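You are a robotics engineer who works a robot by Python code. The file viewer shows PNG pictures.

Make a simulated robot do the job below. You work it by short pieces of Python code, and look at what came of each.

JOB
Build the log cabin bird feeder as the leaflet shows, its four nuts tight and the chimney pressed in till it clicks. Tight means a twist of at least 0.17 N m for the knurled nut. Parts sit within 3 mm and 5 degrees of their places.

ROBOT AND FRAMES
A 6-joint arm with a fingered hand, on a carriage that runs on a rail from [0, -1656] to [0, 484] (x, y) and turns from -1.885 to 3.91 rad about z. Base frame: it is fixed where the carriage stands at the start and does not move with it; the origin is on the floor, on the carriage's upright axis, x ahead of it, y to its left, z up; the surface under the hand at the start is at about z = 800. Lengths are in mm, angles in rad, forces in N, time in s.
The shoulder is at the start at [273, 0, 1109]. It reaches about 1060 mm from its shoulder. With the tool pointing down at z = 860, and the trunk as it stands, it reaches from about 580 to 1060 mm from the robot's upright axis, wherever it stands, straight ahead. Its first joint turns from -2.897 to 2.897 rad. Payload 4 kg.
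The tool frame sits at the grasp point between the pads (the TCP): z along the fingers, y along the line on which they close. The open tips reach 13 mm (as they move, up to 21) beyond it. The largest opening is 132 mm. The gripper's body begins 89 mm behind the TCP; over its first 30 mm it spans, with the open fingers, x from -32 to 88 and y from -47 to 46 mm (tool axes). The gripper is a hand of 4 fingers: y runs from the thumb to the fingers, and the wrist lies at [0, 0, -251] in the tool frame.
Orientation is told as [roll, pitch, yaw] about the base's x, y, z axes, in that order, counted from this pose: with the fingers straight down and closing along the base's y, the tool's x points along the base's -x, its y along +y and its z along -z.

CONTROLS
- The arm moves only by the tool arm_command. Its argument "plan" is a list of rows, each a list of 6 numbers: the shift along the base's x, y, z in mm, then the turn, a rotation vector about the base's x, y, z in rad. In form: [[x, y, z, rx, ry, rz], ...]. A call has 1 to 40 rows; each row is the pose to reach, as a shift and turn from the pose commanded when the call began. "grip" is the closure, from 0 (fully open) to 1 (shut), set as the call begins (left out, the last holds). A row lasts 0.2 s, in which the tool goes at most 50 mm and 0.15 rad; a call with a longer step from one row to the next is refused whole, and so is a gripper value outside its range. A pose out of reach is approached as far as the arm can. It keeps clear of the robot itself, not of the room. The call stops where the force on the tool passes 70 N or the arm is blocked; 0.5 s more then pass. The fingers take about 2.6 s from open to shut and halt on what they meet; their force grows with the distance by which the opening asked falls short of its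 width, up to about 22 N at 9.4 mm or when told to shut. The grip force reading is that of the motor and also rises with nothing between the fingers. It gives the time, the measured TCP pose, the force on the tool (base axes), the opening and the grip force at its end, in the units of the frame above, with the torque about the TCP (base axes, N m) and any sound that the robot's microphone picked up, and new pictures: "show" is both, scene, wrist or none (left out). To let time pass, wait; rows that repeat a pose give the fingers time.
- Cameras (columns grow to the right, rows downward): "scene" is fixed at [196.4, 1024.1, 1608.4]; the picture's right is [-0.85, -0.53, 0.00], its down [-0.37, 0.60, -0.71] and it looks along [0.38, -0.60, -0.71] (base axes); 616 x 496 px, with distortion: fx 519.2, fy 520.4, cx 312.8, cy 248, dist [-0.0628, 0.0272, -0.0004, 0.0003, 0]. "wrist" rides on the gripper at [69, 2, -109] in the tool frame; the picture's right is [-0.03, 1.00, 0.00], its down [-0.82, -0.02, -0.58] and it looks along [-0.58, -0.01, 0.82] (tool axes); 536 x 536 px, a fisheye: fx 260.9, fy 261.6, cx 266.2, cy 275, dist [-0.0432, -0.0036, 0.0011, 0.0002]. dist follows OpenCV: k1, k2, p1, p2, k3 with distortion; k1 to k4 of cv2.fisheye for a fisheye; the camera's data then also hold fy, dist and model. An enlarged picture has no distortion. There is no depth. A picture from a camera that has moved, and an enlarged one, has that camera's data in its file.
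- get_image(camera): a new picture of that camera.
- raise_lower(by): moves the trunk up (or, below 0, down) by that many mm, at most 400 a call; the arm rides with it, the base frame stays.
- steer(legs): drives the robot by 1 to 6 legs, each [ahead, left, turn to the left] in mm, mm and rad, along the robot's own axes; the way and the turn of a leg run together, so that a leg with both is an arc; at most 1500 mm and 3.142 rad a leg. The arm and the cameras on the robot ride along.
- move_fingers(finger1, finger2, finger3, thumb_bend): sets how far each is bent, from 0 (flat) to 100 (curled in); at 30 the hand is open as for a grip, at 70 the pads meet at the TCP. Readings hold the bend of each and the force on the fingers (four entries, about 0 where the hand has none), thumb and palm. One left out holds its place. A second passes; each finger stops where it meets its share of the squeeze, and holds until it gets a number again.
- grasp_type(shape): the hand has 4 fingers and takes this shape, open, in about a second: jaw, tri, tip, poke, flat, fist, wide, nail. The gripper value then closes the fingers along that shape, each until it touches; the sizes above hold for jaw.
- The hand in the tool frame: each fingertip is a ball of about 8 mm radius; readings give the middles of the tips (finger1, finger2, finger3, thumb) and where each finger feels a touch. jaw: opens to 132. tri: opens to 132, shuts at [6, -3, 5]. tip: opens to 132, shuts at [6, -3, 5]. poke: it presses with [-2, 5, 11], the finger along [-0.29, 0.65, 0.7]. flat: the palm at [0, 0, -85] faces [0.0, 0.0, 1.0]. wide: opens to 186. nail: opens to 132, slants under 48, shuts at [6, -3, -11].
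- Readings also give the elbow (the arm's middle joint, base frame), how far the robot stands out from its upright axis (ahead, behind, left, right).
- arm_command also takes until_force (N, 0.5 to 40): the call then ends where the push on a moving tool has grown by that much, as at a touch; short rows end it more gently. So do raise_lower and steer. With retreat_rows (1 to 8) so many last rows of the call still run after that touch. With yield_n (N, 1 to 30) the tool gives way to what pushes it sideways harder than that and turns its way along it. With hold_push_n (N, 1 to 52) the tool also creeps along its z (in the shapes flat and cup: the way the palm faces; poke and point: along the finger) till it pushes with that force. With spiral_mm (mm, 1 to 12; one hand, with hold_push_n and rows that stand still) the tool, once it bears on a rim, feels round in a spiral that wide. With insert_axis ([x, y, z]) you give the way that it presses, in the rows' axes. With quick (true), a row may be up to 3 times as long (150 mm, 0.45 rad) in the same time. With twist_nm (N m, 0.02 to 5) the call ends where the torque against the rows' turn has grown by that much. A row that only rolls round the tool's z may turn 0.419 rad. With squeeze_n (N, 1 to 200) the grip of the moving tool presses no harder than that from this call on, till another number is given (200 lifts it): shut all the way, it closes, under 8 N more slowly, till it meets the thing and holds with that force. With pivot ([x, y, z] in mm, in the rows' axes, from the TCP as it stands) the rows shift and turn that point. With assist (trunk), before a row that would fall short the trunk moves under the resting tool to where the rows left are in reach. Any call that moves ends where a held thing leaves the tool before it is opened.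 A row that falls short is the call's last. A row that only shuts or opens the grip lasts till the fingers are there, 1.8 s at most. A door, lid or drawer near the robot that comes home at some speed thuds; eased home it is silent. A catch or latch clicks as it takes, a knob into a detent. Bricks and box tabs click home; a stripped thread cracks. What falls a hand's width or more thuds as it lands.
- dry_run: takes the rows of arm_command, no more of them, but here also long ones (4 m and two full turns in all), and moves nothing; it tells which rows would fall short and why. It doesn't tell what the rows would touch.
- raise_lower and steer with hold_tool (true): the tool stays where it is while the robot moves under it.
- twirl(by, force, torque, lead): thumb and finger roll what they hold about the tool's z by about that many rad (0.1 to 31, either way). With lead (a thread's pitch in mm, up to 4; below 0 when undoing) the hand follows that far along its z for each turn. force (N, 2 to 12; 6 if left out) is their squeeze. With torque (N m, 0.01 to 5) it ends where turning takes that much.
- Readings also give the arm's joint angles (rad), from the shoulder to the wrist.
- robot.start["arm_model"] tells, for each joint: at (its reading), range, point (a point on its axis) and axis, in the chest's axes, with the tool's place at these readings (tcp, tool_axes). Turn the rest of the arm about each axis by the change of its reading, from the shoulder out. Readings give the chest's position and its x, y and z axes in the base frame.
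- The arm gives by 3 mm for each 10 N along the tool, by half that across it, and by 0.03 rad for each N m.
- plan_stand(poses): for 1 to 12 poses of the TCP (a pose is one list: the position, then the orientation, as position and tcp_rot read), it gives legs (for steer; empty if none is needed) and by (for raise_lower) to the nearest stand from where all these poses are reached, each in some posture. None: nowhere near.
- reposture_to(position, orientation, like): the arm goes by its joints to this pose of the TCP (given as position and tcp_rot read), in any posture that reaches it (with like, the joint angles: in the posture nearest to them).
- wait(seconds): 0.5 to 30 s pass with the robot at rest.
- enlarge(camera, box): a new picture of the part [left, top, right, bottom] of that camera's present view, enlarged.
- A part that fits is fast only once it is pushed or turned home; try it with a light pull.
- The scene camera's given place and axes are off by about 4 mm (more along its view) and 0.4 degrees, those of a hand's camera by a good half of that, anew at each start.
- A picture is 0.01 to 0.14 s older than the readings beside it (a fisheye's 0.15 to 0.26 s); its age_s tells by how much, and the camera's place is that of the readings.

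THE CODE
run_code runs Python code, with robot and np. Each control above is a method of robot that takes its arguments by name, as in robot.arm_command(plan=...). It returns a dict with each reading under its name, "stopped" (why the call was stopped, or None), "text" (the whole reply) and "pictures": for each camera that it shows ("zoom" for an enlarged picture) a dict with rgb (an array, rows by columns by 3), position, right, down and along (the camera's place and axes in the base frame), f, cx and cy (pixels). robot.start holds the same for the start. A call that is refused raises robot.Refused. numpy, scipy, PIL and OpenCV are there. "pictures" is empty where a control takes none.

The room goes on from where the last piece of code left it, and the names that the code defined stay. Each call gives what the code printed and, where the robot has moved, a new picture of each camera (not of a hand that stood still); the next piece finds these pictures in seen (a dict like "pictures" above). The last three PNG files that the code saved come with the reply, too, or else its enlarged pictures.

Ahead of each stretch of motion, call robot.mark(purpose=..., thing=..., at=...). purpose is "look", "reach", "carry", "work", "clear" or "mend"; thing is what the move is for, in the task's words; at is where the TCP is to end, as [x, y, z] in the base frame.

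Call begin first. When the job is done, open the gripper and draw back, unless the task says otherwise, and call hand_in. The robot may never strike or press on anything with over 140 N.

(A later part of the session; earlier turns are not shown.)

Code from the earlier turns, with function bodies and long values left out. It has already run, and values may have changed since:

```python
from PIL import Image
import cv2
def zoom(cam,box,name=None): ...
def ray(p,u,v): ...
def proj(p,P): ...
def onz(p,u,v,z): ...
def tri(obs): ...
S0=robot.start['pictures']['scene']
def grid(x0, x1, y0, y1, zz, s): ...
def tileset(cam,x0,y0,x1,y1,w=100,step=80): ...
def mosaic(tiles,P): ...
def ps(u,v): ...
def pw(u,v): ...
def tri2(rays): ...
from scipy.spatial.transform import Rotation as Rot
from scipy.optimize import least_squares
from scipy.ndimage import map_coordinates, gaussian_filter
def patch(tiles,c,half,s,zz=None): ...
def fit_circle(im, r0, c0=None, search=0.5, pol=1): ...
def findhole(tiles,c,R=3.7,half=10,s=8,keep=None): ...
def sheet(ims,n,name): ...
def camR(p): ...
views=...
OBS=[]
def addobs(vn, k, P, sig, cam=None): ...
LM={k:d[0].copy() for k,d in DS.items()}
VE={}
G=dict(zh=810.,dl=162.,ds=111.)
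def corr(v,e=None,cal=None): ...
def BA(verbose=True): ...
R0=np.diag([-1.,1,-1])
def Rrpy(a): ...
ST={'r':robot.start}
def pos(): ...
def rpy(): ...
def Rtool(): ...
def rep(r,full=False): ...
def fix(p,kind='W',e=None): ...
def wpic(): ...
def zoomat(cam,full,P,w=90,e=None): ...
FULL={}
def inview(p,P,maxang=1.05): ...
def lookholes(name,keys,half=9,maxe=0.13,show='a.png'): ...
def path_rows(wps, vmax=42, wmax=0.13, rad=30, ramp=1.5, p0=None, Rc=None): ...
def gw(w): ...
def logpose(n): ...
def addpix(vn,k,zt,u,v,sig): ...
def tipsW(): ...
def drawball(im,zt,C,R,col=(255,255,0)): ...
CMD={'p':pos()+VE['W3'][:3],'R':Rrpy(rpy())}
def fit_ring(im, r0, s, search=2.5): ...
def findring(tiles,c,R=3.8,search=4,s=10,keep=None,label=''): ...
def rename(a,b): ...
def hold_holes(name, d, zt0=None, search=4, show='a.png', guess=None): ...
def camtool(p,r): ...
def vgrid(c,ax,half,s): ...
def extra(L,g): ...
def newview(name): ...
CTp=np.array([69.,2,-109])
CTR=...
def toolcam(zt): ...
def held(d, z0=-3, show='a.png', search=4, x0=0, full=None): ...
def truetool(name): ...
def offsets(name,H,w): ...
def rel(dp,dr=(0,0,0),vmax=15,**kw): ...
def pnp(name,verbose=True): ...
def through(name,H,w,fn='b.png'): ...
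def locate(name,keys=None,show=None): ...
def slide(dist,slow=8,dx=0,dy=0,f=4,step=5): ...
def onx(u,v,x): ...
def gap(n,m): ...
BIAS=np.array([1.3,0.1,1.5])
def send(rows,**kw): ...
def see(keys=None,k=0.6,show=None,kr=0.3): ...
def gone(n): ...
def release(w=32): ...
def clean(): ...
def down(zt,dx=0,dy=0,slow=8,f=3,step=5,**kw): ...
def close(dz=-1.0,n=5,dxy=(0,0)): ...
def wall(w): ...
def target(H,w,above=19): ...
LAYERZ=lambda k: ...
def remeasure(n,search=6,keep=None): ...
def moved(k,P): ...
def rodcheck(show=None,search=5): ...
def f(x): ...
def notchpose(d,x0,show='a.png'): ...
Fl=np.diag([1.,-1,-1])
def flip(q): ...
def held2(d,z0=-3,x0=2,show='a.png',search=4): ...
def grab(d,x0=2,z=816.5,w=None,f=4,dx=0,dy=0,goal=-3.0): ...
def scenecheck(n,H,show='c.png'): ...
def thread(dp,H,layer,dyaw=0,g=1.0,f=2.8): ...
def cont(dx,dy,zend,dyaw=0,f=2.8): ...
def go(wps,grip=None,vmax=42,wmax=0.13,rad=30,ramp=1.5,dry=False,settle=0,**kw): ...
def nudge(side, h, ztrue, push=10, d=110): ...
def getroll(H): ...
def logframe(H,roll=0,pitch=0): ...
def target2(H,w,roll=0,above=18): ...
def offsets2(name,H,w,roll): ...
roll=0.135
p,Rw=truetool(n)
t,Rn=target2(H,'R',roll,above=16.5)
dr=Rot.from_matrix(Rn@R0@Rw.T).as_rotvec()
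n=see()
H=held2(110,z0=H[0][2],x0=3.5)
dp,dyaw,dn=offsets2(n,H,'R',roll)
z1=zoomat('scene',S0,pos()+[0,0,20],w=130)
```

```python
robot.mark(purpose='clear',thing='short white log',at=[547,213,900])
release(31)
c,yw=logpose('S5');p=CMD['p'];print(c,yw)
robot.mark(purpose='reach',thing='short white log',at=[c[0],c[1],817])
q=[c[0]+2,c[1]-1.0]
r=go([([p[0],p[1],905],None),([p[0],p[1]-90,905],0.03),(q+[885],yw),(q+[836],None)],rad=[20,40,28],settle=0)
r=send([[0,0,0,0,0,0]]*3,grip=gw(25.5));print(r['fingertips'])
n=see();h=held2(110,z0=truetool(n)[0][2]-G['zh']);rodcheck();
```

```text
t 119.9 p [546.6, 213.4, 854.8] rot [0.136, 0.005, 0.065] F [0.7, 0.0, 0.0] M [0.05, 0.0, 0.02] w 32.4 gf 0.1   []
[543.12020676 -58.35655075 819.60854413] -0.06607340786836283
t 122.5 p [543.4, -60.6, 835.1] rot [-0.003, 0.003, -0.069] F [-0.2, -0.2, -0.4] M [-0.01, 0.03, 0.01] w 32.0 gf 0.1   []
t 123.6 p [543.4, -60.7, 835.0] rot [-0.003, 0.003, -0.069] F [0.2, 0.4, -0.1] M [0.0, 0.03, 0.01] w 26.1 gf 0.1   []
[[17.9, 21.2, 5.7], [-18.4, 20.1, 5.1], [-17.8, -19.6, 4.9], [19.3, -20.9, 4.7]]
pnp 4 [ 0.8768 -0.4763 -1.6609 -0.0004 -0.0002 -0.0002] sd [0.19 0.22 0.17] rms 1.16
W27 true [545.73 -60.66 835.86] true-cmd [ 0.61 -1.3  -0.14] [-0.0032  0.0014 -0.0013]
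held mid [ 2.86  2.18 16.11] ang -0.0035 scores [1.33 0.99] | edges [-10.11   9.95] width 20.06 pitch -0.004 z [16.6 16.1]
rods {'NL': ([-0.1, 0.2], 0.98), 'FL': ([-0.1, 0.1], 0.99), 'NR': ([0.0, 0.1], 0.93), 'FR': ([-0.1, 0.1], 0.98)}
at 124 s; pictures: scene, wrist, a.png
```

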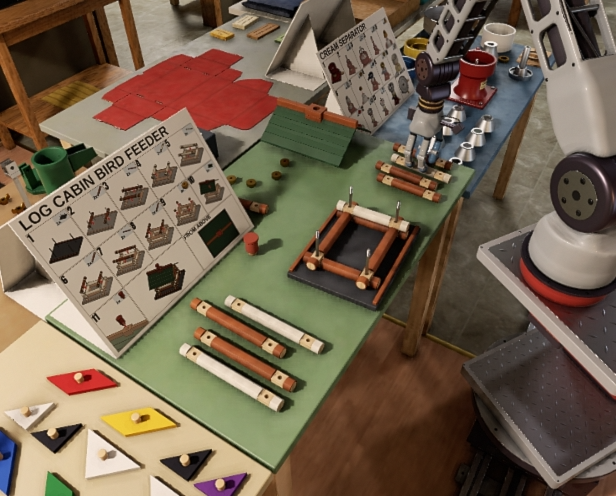

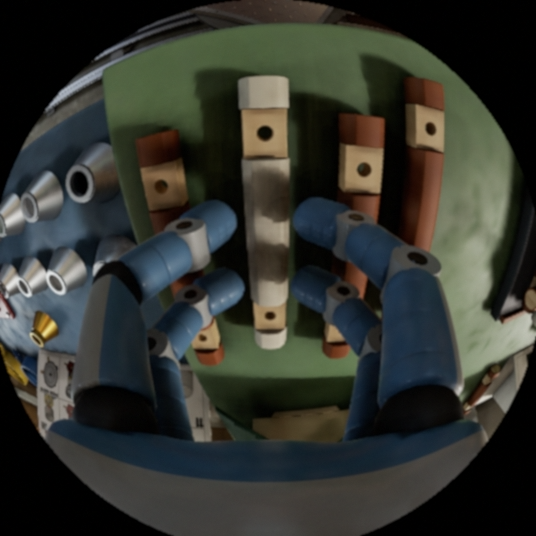

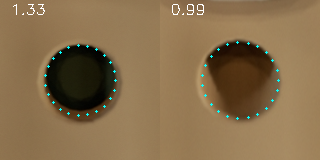

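```python
def grab2(d,h,goal=-2.8,yoff=0.8,f=4,w=None):
    m=(h[0]+h[1])/2;Rw=CMD['R']@R0;lat=Rw@np.array([0,m[1]-yoff,0]);dist=m[2]-goal
    n1=int(np.ceil((dist-5)/5));ds=list(np.linspace(0,dist-5,n1+1)[1:])+[dist-2.5,dist-0.8,dist,dist,dist]
    kw={} if w is None else dict(grip=gw(w))
    r=send([[lat[0],lat[1],-a,0,0,0] for a in ds],until_force=f,**kw);print(r['fingertips'],r.get('touch'))
    h=held2(d,z0=-2.5,x0=m[0]);m2=(h[0]+h[1])/2
    assert abs(m2[0]-m[0])<4 and abs(m2[1]-0.8)<3.5 and -5.5<m2[2]<-0.2,'log not where expected'
    close(float(np.clip(-0.6*(m2[2]-goal),-1.2,1.2)))
    assert ST['r']['grip_force']>18 and min(np.array(ST['r']['finger forces'])[[0,1,2,4]])>10,'weak grip'
    return held2(d,z0=-3,x0=m[0])
H=grab2(110,h,yoff=1.0)
```

```text
t 125.4 p [543.5, -58.1, 815.9] rot [-0.003, 0.003, -0.069] F [-0.3, -0.1, 0.8] M [0.05, -0.02, -0.02] w 26.1 gf 0.1   []
[[17.9, 21.2, 5.7], [-18.4, 20.1, 5.1], [-17.8, -19.6, 4.9], [19.3, -20.9, 4.7]] None
held mid [ 2.4   0.41 -3.04] ang -0.0033 scores [1.29 0.97] | edges [-10.12   9.9 ] width 20.02 pitch -0.005 z [-2.4 -3. ]
t 126.8 p [543.5, -58.0, 815.6] rot [-0.003, 0.003, -0.069] F [0.0, 0.4, -1.0] M [-0.01, 0.01, -0.01] w 19.9 gf 22.3   []
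[[17.4, 17.0, 4.4], [-17.6, 16.4, 4.0], [-18.6, -16.3, 3.5], [19.3, -15.8, 3.5]] [18.9, 18.7, 18.5, 0.0, 19.3, 0.0] [[18.0, 12.0, 3.4], [-17.8, 11.2, 4.4], [-17.7, -11.4, 4.4], [19.1, -11.1, 4.3]]
held mid [ 2.39  1.65 -4.77] ang 0.0098 scores [1.26 1.02] | edges [-10.04   9.92] width 19.96 pitch -0.008 z [-3.9 -4.7]
at 127 s; pictures: scene, wrist, a.png
```

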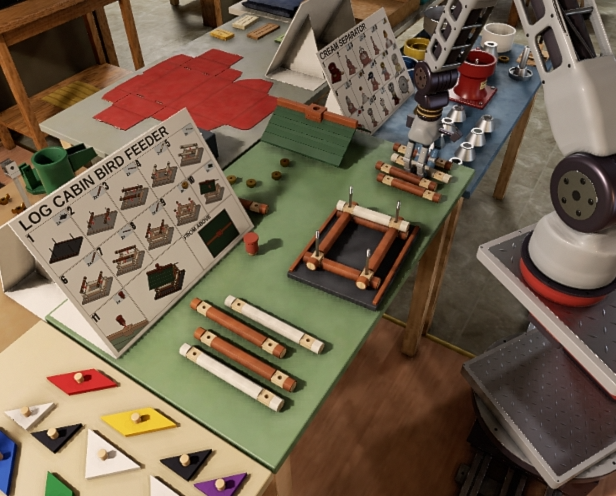

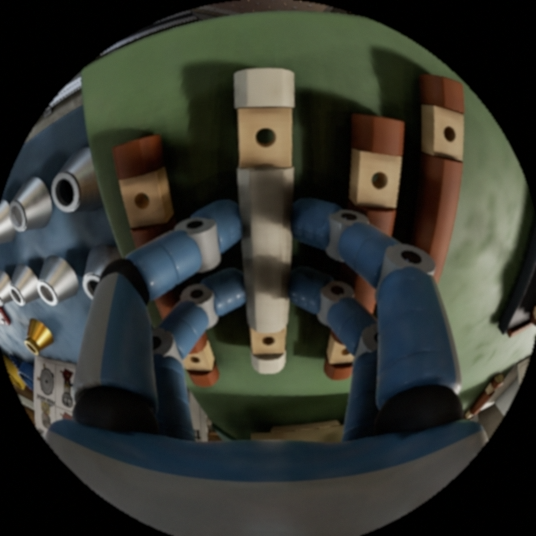

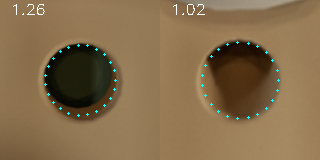

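```python
gone('S5')
t,Rn=target2(H,'L',0,above=18);p=CMD['p']
robot.mark(purpose='carry',thing='short white log',at=[t[0],t[1],LAYERZ(2)])
go([([p[0],p[1],890],None),([p[0]-3,90,966],0.0),([t[0],t[1],966],Rn),(t,None)],rad=[35,50,24],settle=3)
def refresh(names,show=None):
    ims=[]
    for nm in names:
        R_=[]
        for e in 'nf':
            k=nm+e;zt=zoomat('scene',S0,LM[k]);P,r_,sc=findring([zt],LM[k],search=4,keep=ims,label=k);R_.append((k,P,sc))
        d=np.linalg.norm(R_[0][1]-R_[1][1]);ok=min(r_[2] for r_ in R_)>0.8 and abs(d-(110 if nm[0]=='S' else 160))<0.6
        sh=[np.round(P-LM[k],2)[:2].tolist() for k,P,sc in R_];print(nm,sh,'ok' if ok else 'unseen',[round(r_[2],2) for r_ in R_])
        if ok and np.abs(sh).max()>0.3:
            for k,P,sc in R_: moved(k,P)
    if show: sheet(ims,6,show)
refresh(['S3','S4','S6'])
n=see();H=held2(110,z0=H[0][2],x0=2.4);dp,dyaw,dn=offsets2(n,H,'L',0);zt=through(n,H,'L');o=scenecheck(n,H,None)
```

```text
t 130.5 p [533.4, 372.8, 926.4] rot [0.006, 0.0, 0.084] F [-0.3, 0.6, -0.6] M [-0.02, -0.04, 0.0] w 20.0 gf 22.4   []
S3 [[0.0, 0.04], [-0.04, 0.08]] ok [np.float64(0.99), np.float64(0.96)]
S4 [[-0.08, 2.04], [-0.17, 0.75]] ok [np.float64(0.98), np.float64(0.94)]
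S6 [[-0.13, 0.0], [0.08, -0.29]] ok [np.float64(0.9), np.float64(0.9)]
pnp 7 [ 1.1546  0.9669 -0.0917  0.0001  0.0002 -0.0016] sd [0.22 0.3  0.19] rms 0.17
W28 true [535.38 372.2  927.59] true-cmd [-0.25 -0.84 -1.21] [ 0.0049 -0.0009 -0.0032]
held mid [ 2.41  1.66 -5.03] ang 0.0098 scores [0.74 1.26] | edges [-10.     9.84] width 19.84 pitch -0.013 z [-3.5 -4.9]
true tcp [535.38 372.2  927.59] hole axis [ 0.001  0.005 -1.   ] | rod-hole near [  0.29   0.64 -11.49] far [  0.27   0.99 -11.63] dyaw 0.0031
scene check [-0.08  0.96] score 1.18 -> dz -0.87 rest [0.28 0.12]
scene check [0.32 0.53] score 1.1 -> dz -0.26 rest [0.47 0.29]
at 131 s; pictures: scene, wrist, a.png, b.png
```

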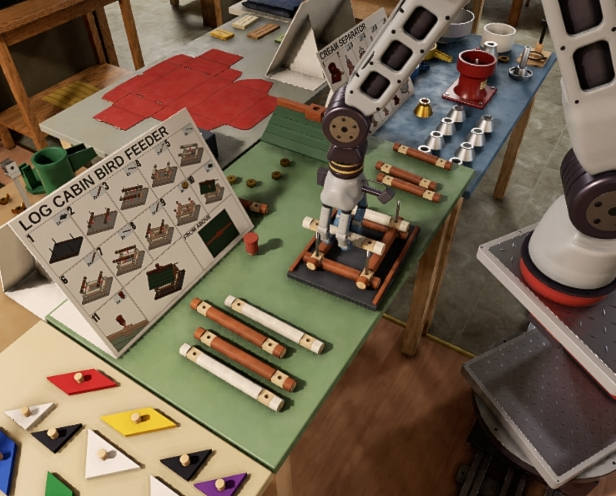

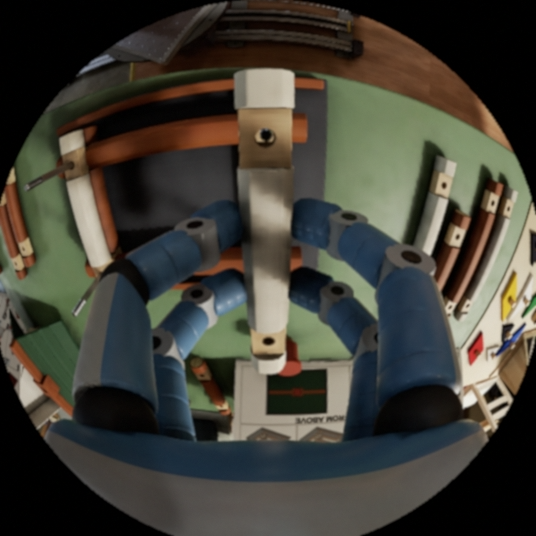

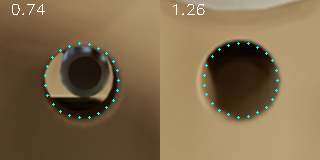

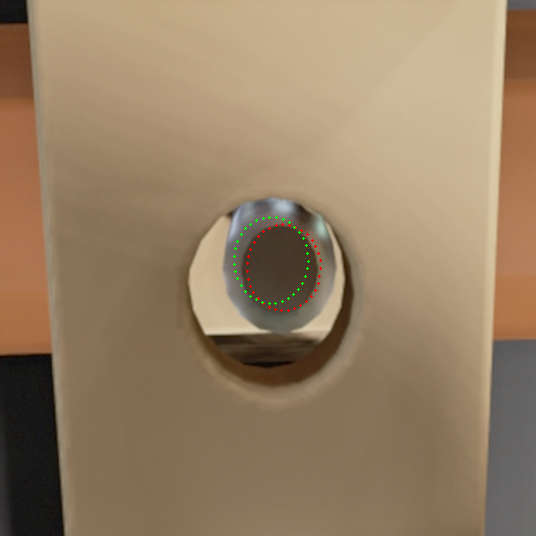

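```python
left=thread([0.2,0.55],H,2,0.002,f=3.5)
z1=zoomat('scene',S0,pos()+[0,0,20],w=130);Image.fromarray(z1['rgb']).save('b.png')
```

```text
t 135.6 p [533.7, 374.5, 852.4] rot [0.006, 0.0, 0.086] F [0.2, 0.1, 0.9] M [0.03, 0.05, 0.03] w 20.0 gf 22.4 STOP stopped in row 23: the force on the tool changed by as much as was asked; the commanded pose now lies on the row's line, as far along as the tool got []
left to go 0.7 [20.0, 19.5, 19.0, 0.0, 20.4, 0.1]
at 136 s; pictures: scene, wrist, b.png
```

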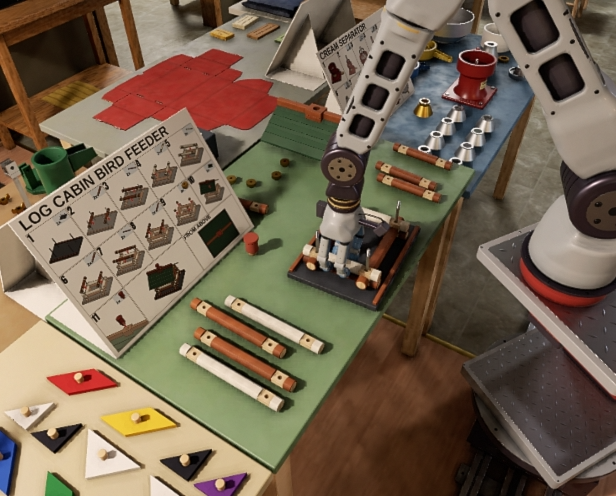

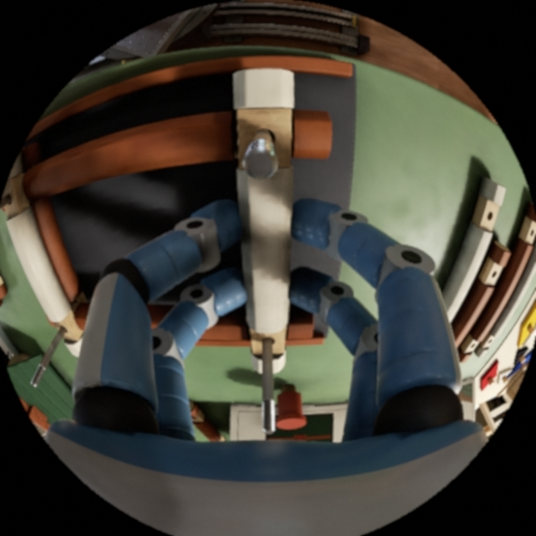

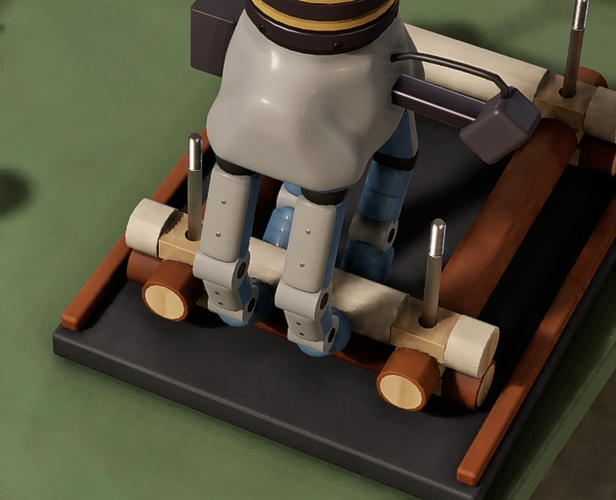

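```python
def tiltpose(c,yw,rho,x0=2):
    Rn=Rrpy([rho,0,yw]);Rw=Rn@R0;ey=Rrpy([0,0,yw])[:,1];ex=Rrpy([0,0,yw])[:,0]
    Mz=max(811.9,810.5+20.5*abs(np.sin(rho)))
    M=np.r_[c[:2],Mz]-np.sign(rho)*ey*min(0.8,abs(rho)*4)+ex*x0
    return M-Rw@np.array([0,0.8,5]),Rn
def tiltgrab(d,h,rho,f=4):
    Rw=CMD['R']@R0;m=(h[0]+h[1])/2;cw=Rw@m;yw=Rot.from_matrix(CMD['R']).as_euler('xyz')[2]
    t,_=tiltpose(np.r_[cw[:2],0],yw,rho,x0=0);dz=t[2]-G['zh']+cw[2];ey=Rrpy([0,0,yw])[:,1];lat=ey*(ey[:2]@t[:2]);dist=-dz
    print('lat',np.round(lat,2),'dist',round(dist,1))
    n1=int(np.ceil((dist-5)/5));ds=list(np.linspace(0,dist-5,n1+1)[1:])+[dist-2.5,dist-0.8,dist,dist,dist]
    r=send([[lat[0],lat[1],-a,0,0,0] for a in ds],until_force=f);print(r['fingertips'],r.get('touch'))
    h=held2(d,z0=-1.5,x0=m[0]);m2=(h[0]+h[1])/2
    assert abs(m2[0]-m[0])<4 and abs(m2[1]-0.8)<4 and -5.5<m2[2]<1.0,'log not where expected'
    close(0)
    return held2(d,z0=-2.5,x0=m[0])
def getroll(H,show='b.png',force=None):
    full=toolcam(wpic());u,v=proj(full,H[0]);w=50;zt=toolcam(zoom('wrist',[int(u-w/2),int(v-w/2),int(u-w/2)+w,int(v-w/2)+w]))
    f=np.log(gaussian_filter(zt['rgb'].astype(float),(2,2,0))+15);an=np.linspace(0,6.283,120,endpoint=False);C=np.stack([np.cos(an),np.sin(an),0*an],1);o=zt['position'];res=[]
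    def arc(roll,r,pit=0):
        Rl=logframe(H,roll,pit);P=H[0]+(r*C+[0,0,10.7])@Rl.T
        nn=Rl[:,2];tt=((H[0]-o)@nn)/((P-o)@nn);Q=o+(P-o)*tt[:,None]
        return proj(zt,P),np.linalg.norm(Q-H[0],axis=1)<3.4
    for roll in np.arange(-0.3,0.301,0.005):
        best=0
        for pit in(-0.03,-0.015,0,0.015,0.03):
            a,ok=arc(roll,3.55,pit);b,_=arc(roll,3.85,pit)
            g=np.linalg.norm([map_coordinates(f[...,c],[a[:,1],a[:,0]],order=1)-map_coordinates(f[...,c],[b[:,1],b[:,0]],order=1) for c in range(3)],axis=0)
            best=max(best,np.sqrt(g[ok]).sum()/(ok.sum()+8))
        res.append((best,roll))
    roll=max(res)[1] if force is None else force;im=(255*(zt['rgb']/255.)**0.6).astype(np.uint8)
    for u,v in arc(roll,3.7)[0][::2]: cv2.circle(im,(int(u),int(v)),1,(255,0,0),-1)
    for u,v in proj(zt,H[0]+3.8*C[::2]@logframe(H,roll).T): cv2.circle(im,(int(u),int(v)),1,(0,255,255),-1)
    if show: Image.fromarray(im).save(show)
    print('roll',round(roll,3));return roll
robot.mark(purpose='clear',thing='short white log',at=[535,373,900])
release(31)
c,yw=logpose('L5');p=CMD['p'];rho=0.13
t,Rn=tiltpose(c,yw,rho);print(t)
robot.mark(purpose='reach',thing='long white log',at=t.tolist())
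send(path_rows([([p[0],p[1],905],None),([p[0]+10,p[1]+70,905],None),(t+[0,0,70],Rn),(t+[0,0,22],None)],rad=[22,40,25],p0=CMD['p'],Rc=CMD['R']))
r=send([[0,0,0,0,0,0]]*3,grip=gw(25.5));print(r['fingertips'])
n=see();h=held2(160,z0=truetool(n)[0][2]-G['zh']);rodcheck();
```

```text
t 137.1 p [533.8, 374.5, 852.2] rot [0.006, -0.002, 0.084] F [0.1, -0.3, -0.2] M [-0.02, 0.02, -0.02] w 31.7 gf 0.0   []
[583.36138658 548.2549531  818.01160208]
t 139.2 p [582.4, 550.1, 838.2] rot [0.132, 0.001, 0.001] F [-0.4, 0.6, 0.3] M [0.0, 0.02, -0.01] w 30.0 gf 0.1   []
t 140.2 p [582.1, 549.6, 838.3] rot [0.132, 0.001, 0.001] F [0.2, 0.6, -1.1] M [0.01, 0.03, 0.01] w 24.2 gf 0.1   []
[[18.1, 21.3, 4.9], [-18.3, 19.5, 5.3], [-18.1, -21.2, 5.5], [18.8, -20.6, 5.0]]
pnp 5 [ 0.2602 -0.153  -0.104   0.0003 -0.0004  0.0005] sd [0.17 0.19 0.16] rms 0.18
W29 true [582.87 550.29 838.41] true-cmd [-0.49  2.03 -1.6 ] [0.0001 0.0007 0.0003]
held mid [ 1.38 -2.45 18.74] ang -0.0009 scores [1.32 1.21] | edges [-10.38   9.79] width 20.17 pitch 0.001 z [18.5 18.8]
rods {'NL': ([-1.8, -4.1], 0.49), 'FL': ([-0.1, 0.1], 0.99), 'NR': ([0.0, 0.0], 0.96), 'FR': ([-0.1, 0.1], 0.99)}
at 140 s; pictures: scene, wrist, a.png
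```

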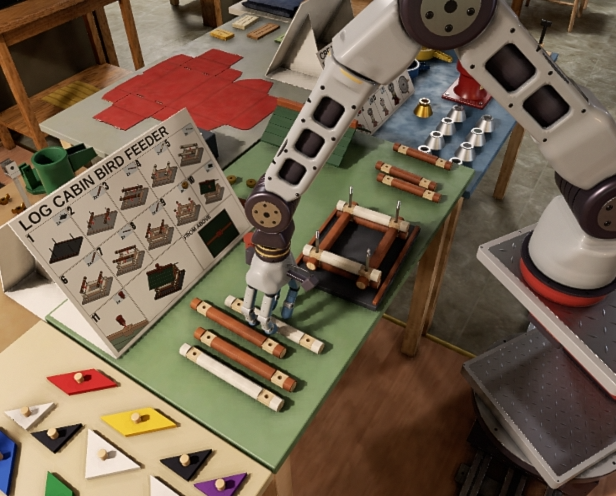

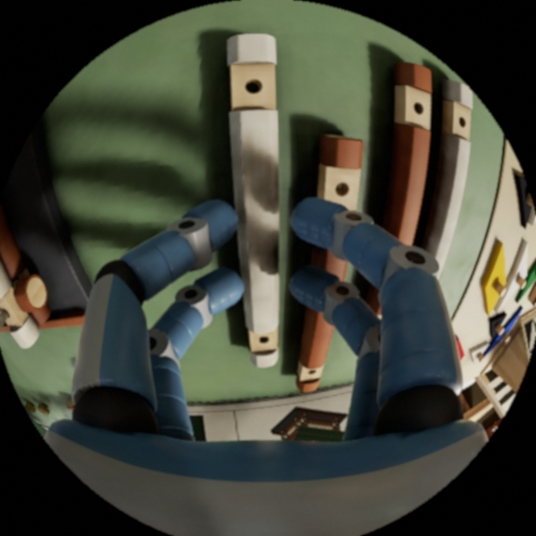

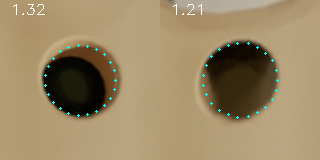

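```python
H=tiltgrab(160,h,rho);roll=getroll(H)
```

```text
lat [ 0.   -1.96 -0.  ] dist 20.5
t 142.2 p [582.6, 546.5, 819.2] rot [0.132, 0.001, 0.001] F [-0.4, 0.1, 0.2] M [-0.04, 0.01, 0.0] w 24.2 gf 0.1   []
[[18.1, 21.3, 4.9], [-18.3, 19.5, 5.3], [-18.1, -21.2, 5.5], [18.8, -20.6, 5.0]] None
held mid [1.72 3.07 0.08] ang -0.0008 scores [1.24 1.18] | edges [-10.74   9.52] width 20.25 pitch 0.004 z [-0.5  0.2]
t 143.6 p [582.3, 546.9, 817.2] rot [0.132, 0.001, 0.003] F [0.2, 0.1, 1.2] M [0.01, 0.0, 0.04] w 17.6 gf 22.4   []
[[17.8, 17.1, 4.6], [-18.0, 16.0, 4.8], [-18.0, -15.2, 5.4], [19.2, -15.3, 4.6]] [19.0, 19.3, 18.5, 0.0, 20.4, 0.0] [[18.5, 11.5, 5.8], [-17.8, 11.5, 5.5], [-18.4, -10.7, 5.9], [19.7, -10.0, 5.3]]
held mid [ 1.77  3.03 -0.61] ang 0.0041 scores [1.23 1.17] | edges [-10.96   9.41] width 20.37 pitch 0.008 z [-1.8 -0.5]
roll 0.18
at 144 s; pictures: scene, wrist, a.png, b.png
```

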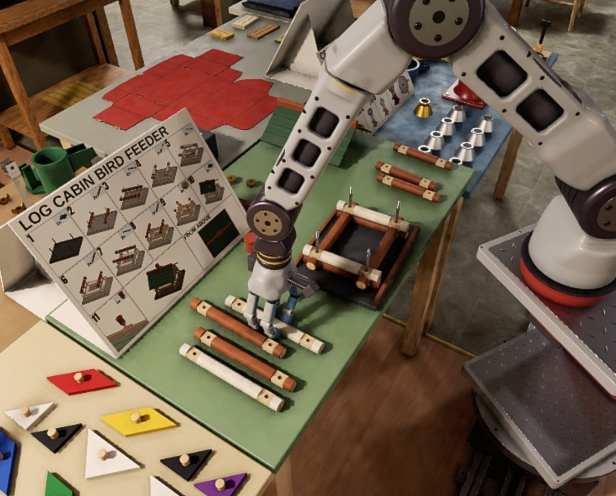

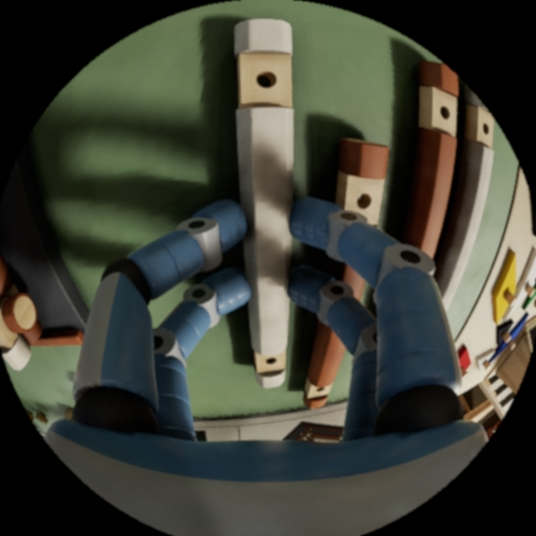

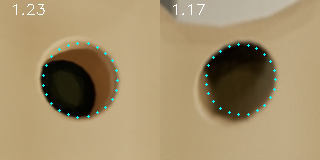

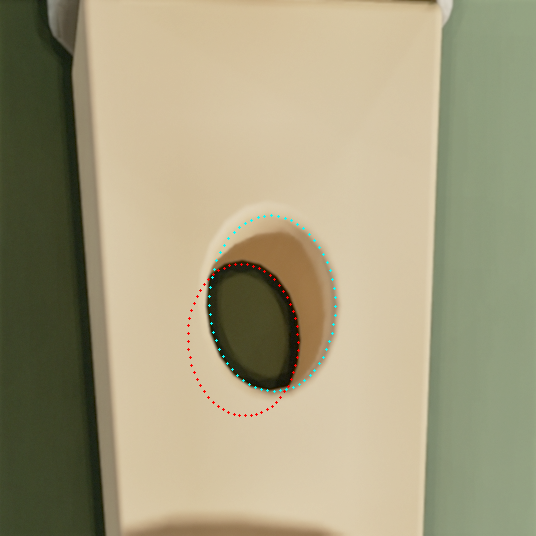

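```python
gone('L5')
t,Rn=target2(H,'F',roll-0.01,above=18);p=CMD['p']
robot.mark(purpose='carry',thing='long white log',at=[t[0],t[1],LAYERZ(3)])
Rmid=Rrpy([0.15,0,-0.35])
go([([p[0],p[1],900],None),([p[0]+3,p[1]-75,972],Rmid),([t[0],t[1],970],Rn),(t,None)],rad=[30,40,24],vmax=36,settle=3)
refresh(['L4'])
n=see();H=held2(160,z0=H[0][2],x0=1.8);roll=getroll(H,'c.png');dp,dyaw,dn=offsets2(n,H,'F',roll);zt=through(n,H,'F');o=scenecheck(n,H[:1],None)
```

```text
t 147.5 p [589.6, 297.8, 932.3] rot [0.17, -0.005, -1.49] F [-0.6, 0.3, 0.2] M [0.02, -0.01, -0.01] w 17.7 gf 21.5   []
L4 [[0.0, -0.17], [-0.12, -0.13]] ok [np.float64(1.16), np.float64(1.13)]
pnp 6 [-1.0673 -0.9347 -0.3101 -0.0004  0.0012 -0.0014] sd [0.54 0.31 0.35] rms 0.19
W30 true [590.34 297.75 933.35] true-cmd [-0.93  0.89  0.89] [-0.0056  0.      0.0014]
held mid [ 2.02  2.79 -0.53] ang 0.0068 scores [1.21 0.86] | edges [-10.88   9.56] width 20.44 pitch 0.011 z [-2.1 -0.4]
roll 0.15
true tcp [590.34 297.75 933.35] hole axis [ 0.02  -0.004 -1.   ] | rod-hole near [  0.96  -1.11 -12.86] far [  1.16  -1.   -13.7 ] dyaw 0.0013
scene check [-0.46  0.25] score 1.06 -> dz -0.41 rest [-0.22 -0.14]
at 148 s; pictures: scene, wrist, a.png, c.png, b.png
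```

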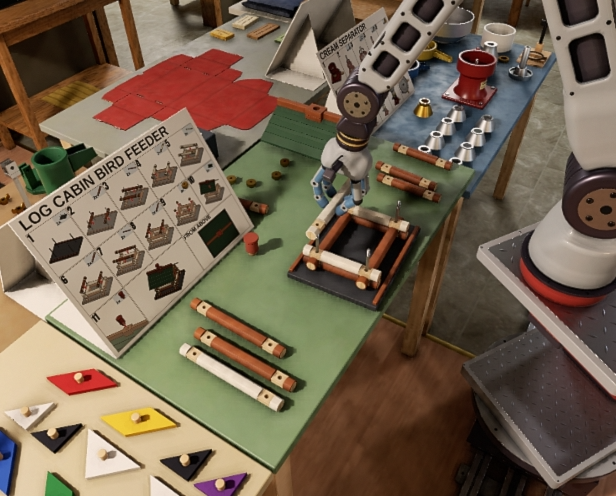

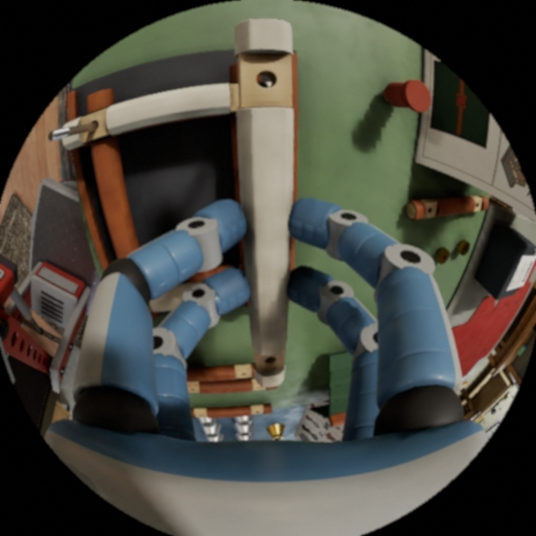

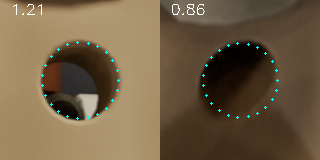

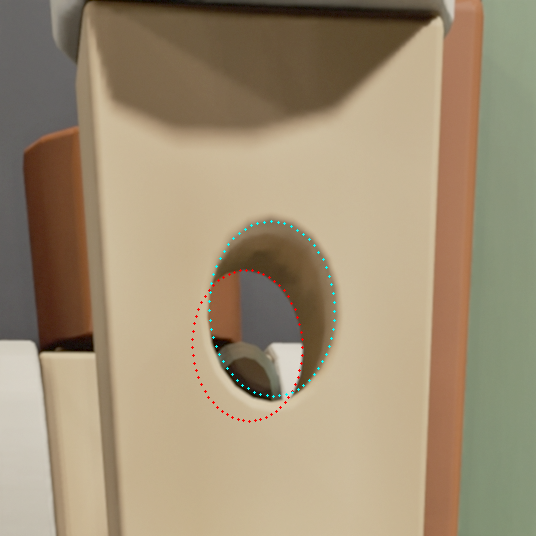

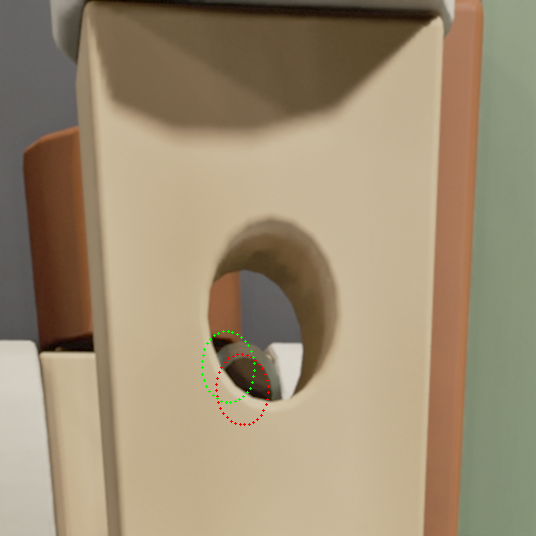

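```python
left=thread([0.85,-0.8],H,3,0.001,f=2.8)
z1=zoomat('scene',S0,pos()+[0,0,20],w=130);Image.fromarray(z1['rgb']).save('b.png')
```

```text
t 152.1 p [590.7, 295.8, 866.3] rot [0.166, -0.002, -1.488] F [-0.9, 0.3, -0.2] M [-0.04, 0.04, 0.03] w 17.7 gf 22.2 STOP stopped in row 20: the force on the tool changed by as much as was asked; the commanded pose now lies on the row's line, as far along as the tool got []
left to go -0.9 [19.5, 19.6, 19.6, 0.0, 20.4, 0.1]
at 152 s; pictures: scene, wrist, b.png
```

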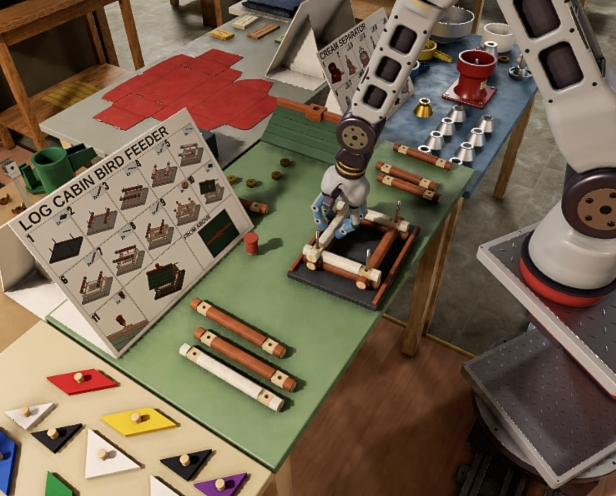

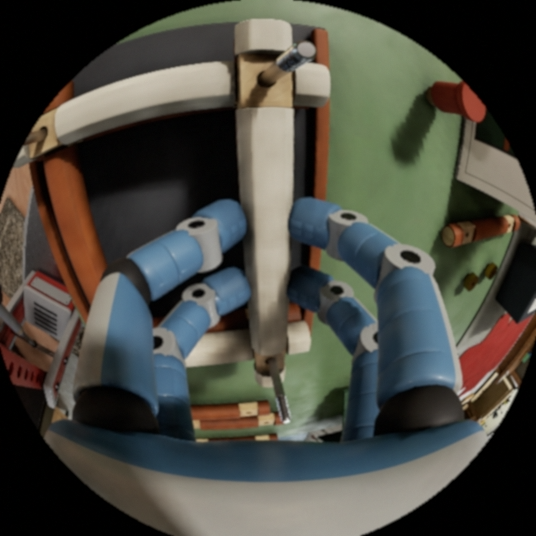

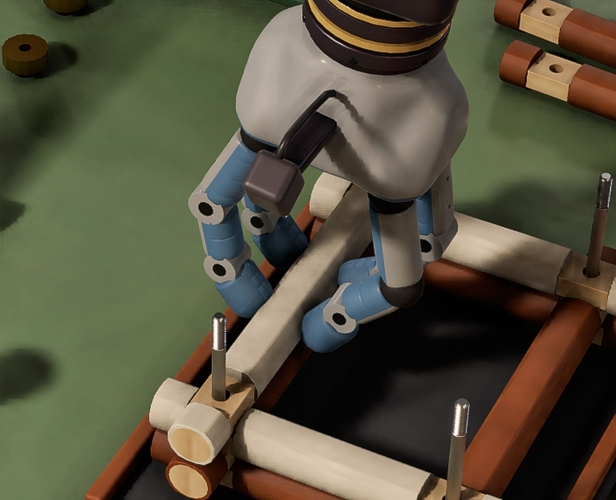

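```python
robot.mark(purpose='clear',thing='long white log',at=[591,296,960])
release(26)
c,yw=logpose('L2');p=CMD['p'];rho=-0.2
t,Rn=tiltpose(c,yw,rho);print(t)
robot.mark(purpose='reach',thing='long white log',at=t.tolist())
r=go([([p[0],p[1],962],None),([p[0],p[1]+150,962],Rrpy([0,0,-0.85])),(t+[0,0,80],Rn),(t+[0,0,22],None)],rad=[25,60,32],settle=3);print(r['fingertips'])
n=see();h=held2(160,z0=truetool(n)[0][2]-G['zh']);rodcheck();
```

```text
t 153.7 p [590.7, 295.8, 866.2] rot [0.166, 0.0, -1.488] F [0.1, -1.0, 0.4] M [0.02, -0.02, 0.0] w 26.6 gf 0.1   []
[581.43379197 684.76181105 819.63198964]
t 157.8 p [581.3, 683.0, 841.1] rot [-0.2, 0.002, 0.003] F [-0.2, -0.6, -0.5] M [0.02, 0.04, 0.0] w 27.2 gf 0.0   []
[[17.8, 21.2, 4.9], [-17.7, 20.2, 5.2], [-18.3, -20.2, 5.2], [18.5, -21.3, 5.6]]
pnp 5 [ 0.5227 -0.9173 -1.2706 -0.0005 -0.0002  0.0002] sd [0.19 0.21 0.19] rms 0.38
W31 true [582.37 682.48 841.38] true-cmd [ 0.94 -2.29 -0.25] [0.0006 0.0016 0.0018]
held mid [ 2.84  5.46 21.27] ang 0.0043 scores [1.12 0.91] | edges [-9.78 10.91] width 20.68 pitch 0.023 z [17.9 21.6]
rods {'NL': ([-0.1, 0.2], 0.98), 'FL': ([-0.1, 0.1], 0.99), 'NR': ([0.0, 0.0], 0.96), 'FR': ([-0.1, 0.1], 0.99)}
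at 158 s; pictures: scene, wrist, a.png
```

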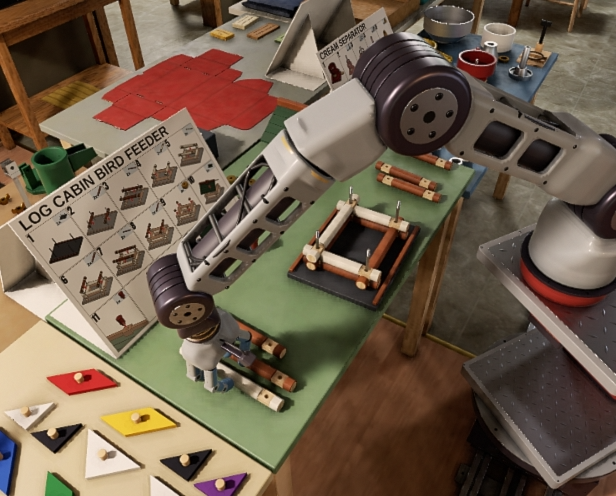

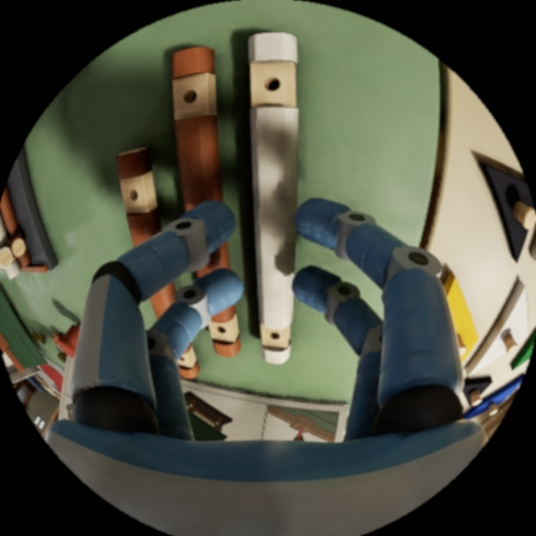

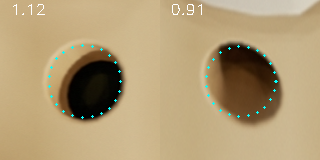

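```python
def tiltgrab(d,h,rho,f=4,g=0.7,deeper=0.0):
    Rw=CMD['R']@R0;m=(h[0]+h[1])/2;cw=Rw@m;yw=Rot.from_matrix(CMD['R']).as_euler('xyz')[2]
    t,_=tiltpose(np.r_[cw[:2],0],yw,rho,x0=0);dz=t[2]-G['zh']+cw[2];ey=Rrpy([0,0,yw])[:,1];lat=g*ey*(ey[:2]@t[:2]);dist=-dz+deeper
    print('lat',np.round(lat,2),'dist',round(dist,1))
    n1=int(np.ceil((dist-5)/5));ds=list(np.linspace(0,dist-5,n1+1)[1:])+[dist-2.5,dist-0.8,dist,dist,dist]
    r=send([[lat[0],lat[1],-a,0,0,0] for a in ds],until_force=f);print(r['fingertips'],r.get('touch'))
    h=held2(d,z0=-1.0,x0=m[0]);m2=(h[0]+h[1])/2
    assert abs(m2[0]-m[0])<4 and abs(m2[1]-0.8)<4 and -5.5<m2[2]<1.5,'log not where expected'
    close(0)
    return held2(d,z0=-1.5,x0=m[0])
H=tiltgrab(160,h,rho,deeper=0.5);roll=getroll(H)
```

```text
lat [0.  1.5 0. ] dist 22.4
t 159.8 p [581.2, 685.1, 817.7] rot [-0.2, 0.002, 0.003] F [-0.1, 0.5, 0.9] M [0.0, 0.01, 0.01] w 27.5 gf 0.0   []
[[17.8, 21.2, 4.9], [-18.3, 20.8, 5.0], [-18.3, -20.2, 5.2], [18.5, -21.3, 5.6]] None
held mid [ 2.36 -1.3  -0.12] ang 0.0037 scores [1.07 0.84] | edges [-9.62  9.89] width 19.51 pitch -0.024 z [ 3.3 -0.6]
t 161.2 p [581.2, 685.1, 817.5] rot [-0.2, 0.002, 0.003] F [0.1, -0.2, -0.3] M [-0.02, 0.02, -0.01] w 19.8 gf 22.3   []
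[[17.5, 16.4, 3.3], [-17.8, 16.4, 3.6], [-18.8, -16.1, 2.7], [18.9, -15.5, 4.3]] [17.4, 17.8, 17.8, 0.0, 17.7, 0.0] [[18.5, 10.6, 5.1], [-17.4, 11.2, 5.8], [-18.7, -10.6, 5.0], [19.3, -11.0, 5.1]]
held mid [ 2.4  -0.14 -0.62] ang -0.0013 scores [1.07 0.82] | edges [-9.59  9.9 ] width 19.49 pitch -0.025 z [ 2.9 -1.1]
roll -0.195
at 161 s; pictures: scene, wrist, a.png, b.png
```

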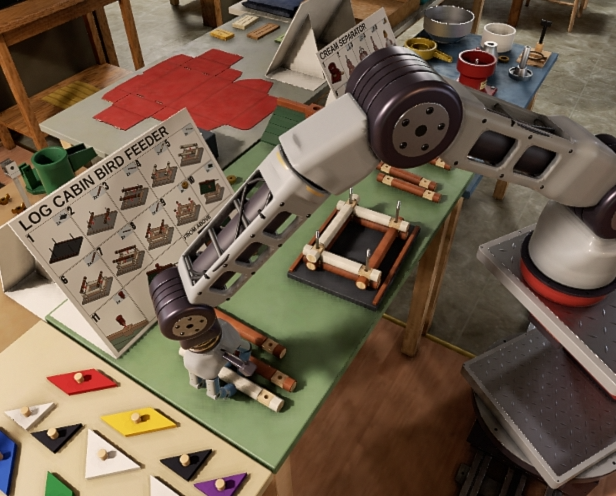

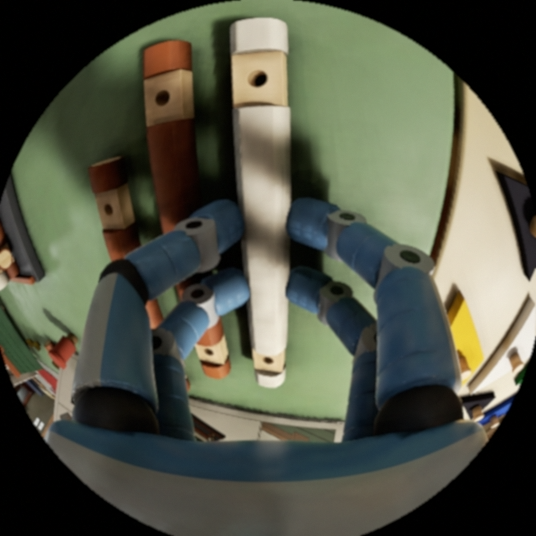

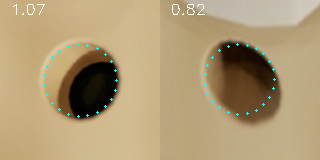

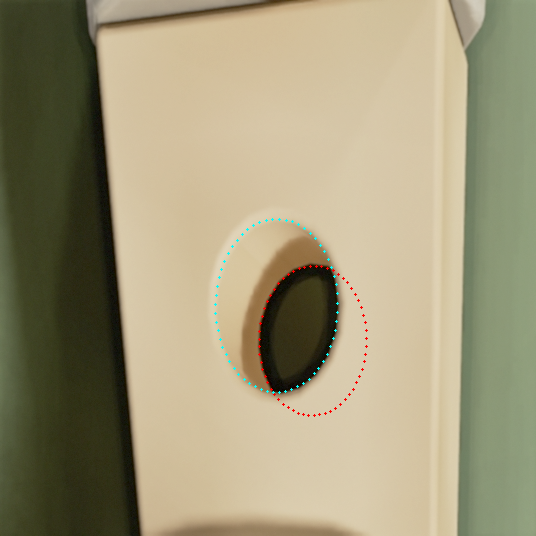

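```python
def held3(d,H,roll,show='a.png',search=3):
    Rx=Rrpy([roll,0,0]);T=Fl@Rx.T
    def tr(q):
        q=dict(q)
        for k in('position','right','down','along'): q[k]=T@q[k]
        return q
    full=toolcam(wpic());zs=[];o=T@full['position'];gs=[T@h for h in H];zm=(gs[0][2]+gs[1][2])/2
    for g in gs: g[2]=zm
    for g in H:
        u,v=proj(full,g);w=84;zs.append(tr(toolcam(zoom('wrist',[int(u-w/2),int(v-w/2),int(u-w/2)+w,int(v-w/2)+w]))))
    for it in range(2):
        ims=[];P=[];sc=[]
        for zt,g in zip(zs,gs):
            Q,r_,s_=findring([zt],g,search=search if it==0 else 2,keep=ims);P.append(Q);sc.append(s_)
        s=d/np.linalg.norm(P[0]-P[1]);gs=[o+(Q-o)*s for Q in P]
    if show: sheet(ims,2,show)
    gs=[T.T@g for g in gs]
    print('held mid',np.round((gs[0]+gs[1])/2,2),'ang',round(np.arctan2(gs[0][1]-gs[1][1],d),4),'scores',np.round(sc,2));return gs
def logframe(H,roll=0,pitch=0):
    ex=(H[0]-H[1])/np.linalg.norm(H[0]-H[1]);ez=Rrpy([roll,0,0])[:,2];ey=np.cross(ez,ex);ey/=np.linalg.norm(ey)
    return np.stack([ex,ey,np.cross(ex,ey)],1)@Rrpy([0,pitch,0])
H=held3(160,H,roll)
gone('L2')
t,Rn=target2(H,'N',roll,above=18);p=CMD['p']
robot.mark(purpose='carry',thing='long white log',at=[t[0],t[1],LAYERZ(3)])
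go([([p[0],p[1],900],None),([540,510,970],Rrpy([-0.2,0,-0.8])),([t[0],t[1],970],Rn),(t,None)],rad=[35,55,24],vmax=38,settle=3)
refresh(['L3','L4'])
n=see();H=held3(160,H,roll);roll=getroll(H,'c.png');dp,dyaw,dn=offsets2(n,H,'N',roll);zt=through(n,H,'N');o=scenecheck(n,H[:1],None)
```

```text
held mid [ 2.38  0.   -0.81] ang -0.0035 scores [1.07 1.07]
t 165.3 p [482.4, 287.7, 930.5] rot [-0.196, 0.001, -1.497] F [0.3, -0.4, -0.5] M [0.03, -0.01, 0.01] w 20.1 gf 21.6   []
L3 [[0.04, -0.09], [0.04, -0.13]] ok [np.float64(1.21), np.float64(1.2)]
L4 [[0.0, -0.17], [-0.12, -0.13]] ok [np.float64(1.16), np.float64(1.13)]
pnp 3 [-0.6027 -0.09    0.5891 -0.0006  0.0005  0.0002] sd [0.56 0.65 0.64] rms 0.41
W32 true [482.58 288.5  932.4 ] true-cmd [-1.76  0.35 -0.37] [ 0.0005  0.     -0.001 ]
held mid [ 2.16  0.19 -0.29] ang 0.003 scores [0.79 0.97]
roll -0.145
true tcp [482.58 288.5  932.4 ] hole axis [-0.05  -0.003 -0.999] | rod-hole near [  1.33  -0.16 -11.64] far [  2.54   0.06 -11.59] dyaw 0.0077
scene check [-1.33 -0.29] score 1.04 -> dz -0.25 rest [-1.22 -0.53]
at 165 s; pictures: scene, wrist, a.png, c.png, b.png
```

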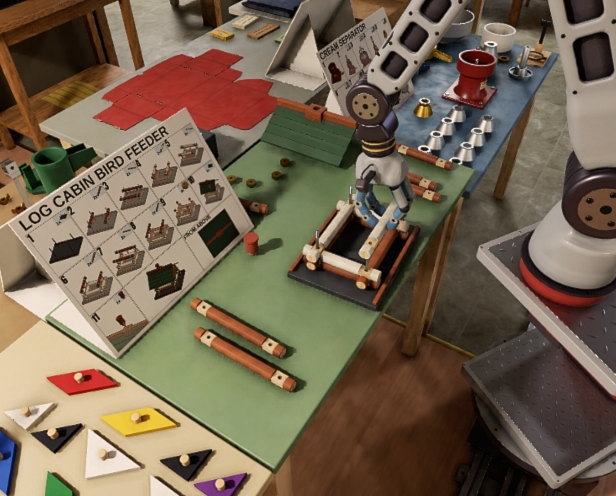

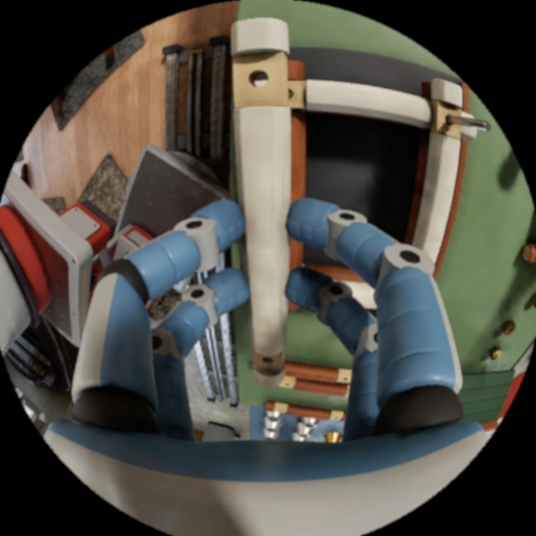

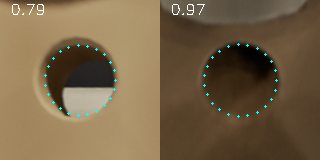

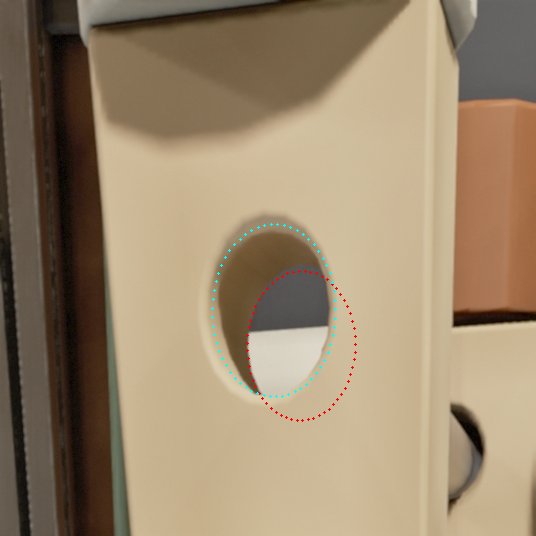

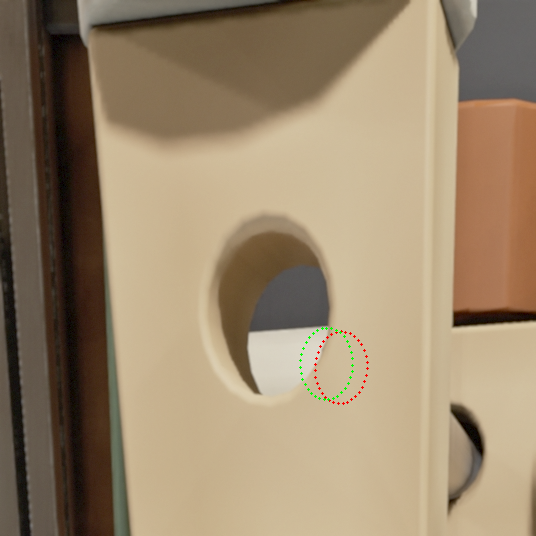

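```python
RP={}
def rodpatch(n,keys,fn='b.png',s=20,half=9):
    ims=[]
    for k in keys:
        zt=zoomat('wrist',FULL[n],LM[k],w=44,e=VE[n]);im=patch([zt],LM[k],half,s);RP[k]=(zt,LM[k].copy(),s,half);im=(255*(im/255.)**0.7).astype(np.uint8);c=int(half*s)
        for a,b in(((c,0),(c,c-70)),((c,c+70),(c,2*c)),((0,c),(c-70,c)),((c+70,c),(2*c,c))): cv2.line(im,a,b,(255,0,0))
        cv2.putText(im,k,(2,14),0,0.5,(255,255,0),1);ims.append(im)
    sheet(ims,len(ims),fn)
def rodpick(n,k,u,v):
    zt,c,s,half=RP[k];P=np.array([c[0]+half-v/s,c[1]+half-u/s,c[2]]);addobs(n,k,P,0.0007,cam=zt)
def fuse(n,H,sobs,sig=0.12):
    # wrist landmarks + the scene camera's rays to the held log's holes + both pose readings
    ob=[o for o in OBS if o[0]==n];v=views[n];oS=fix(S0,'S')['position'];ot,Rt=corr(dict(o=CTp,R=CTR,kind='W'))
    def f(x):
        e=x[:6];o,R=corr(v,e);r=[]
        for _,k,d,sg in ob: q=(LM[k]-o)@R;r+=list((q/np.linalg.norm(q)-d)/sg)
        Rw=R@Rt.T;p=o-Rw@ot
        for i,(P,sc) in enumerate(sobs):
            if sc<0.85: continue
            u=(H[i]-ot)/np.linalg.norm(H[i]-ot);X=p+Rw@(H[i]+u*x[6]*(1 if i==0 else -1));d=(P-oS)/np.linalg.norm(P-oS);r+=list(np.cross(X-oS,d)/sig/1.5)
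        return np.r_[r,e[:3]/0.9,e[3:]/0.0012,(p-v['tcp']-BIAS)/0.9,Rot.from_matrix(Rw@v['Rt'].T).as_rotvec()/0.0018,x[6]/0.7]
    s=least_squares(f,np.r_[VE[n],0],loss='soft_l1',f_scale=1.5);VE[n]=s.x[:6]
    print('fuse',len(ob),np.round(s.x,4),'sd',np.round(np.sqrt(np.diag(np.linalg.inv(s.jac.T@s.jac)))[:3],2),'max res',np.abs(s.fun).max().round(1))
rodpatch(n,['rodFL_t'])
H=held3(160,H,-0.16)
```

```text
held mid [ 2.14  0.16 -0.28] ang 0.0037 scores [0.79 0.94]
at 165 s; pictures: b.png, a.png
```

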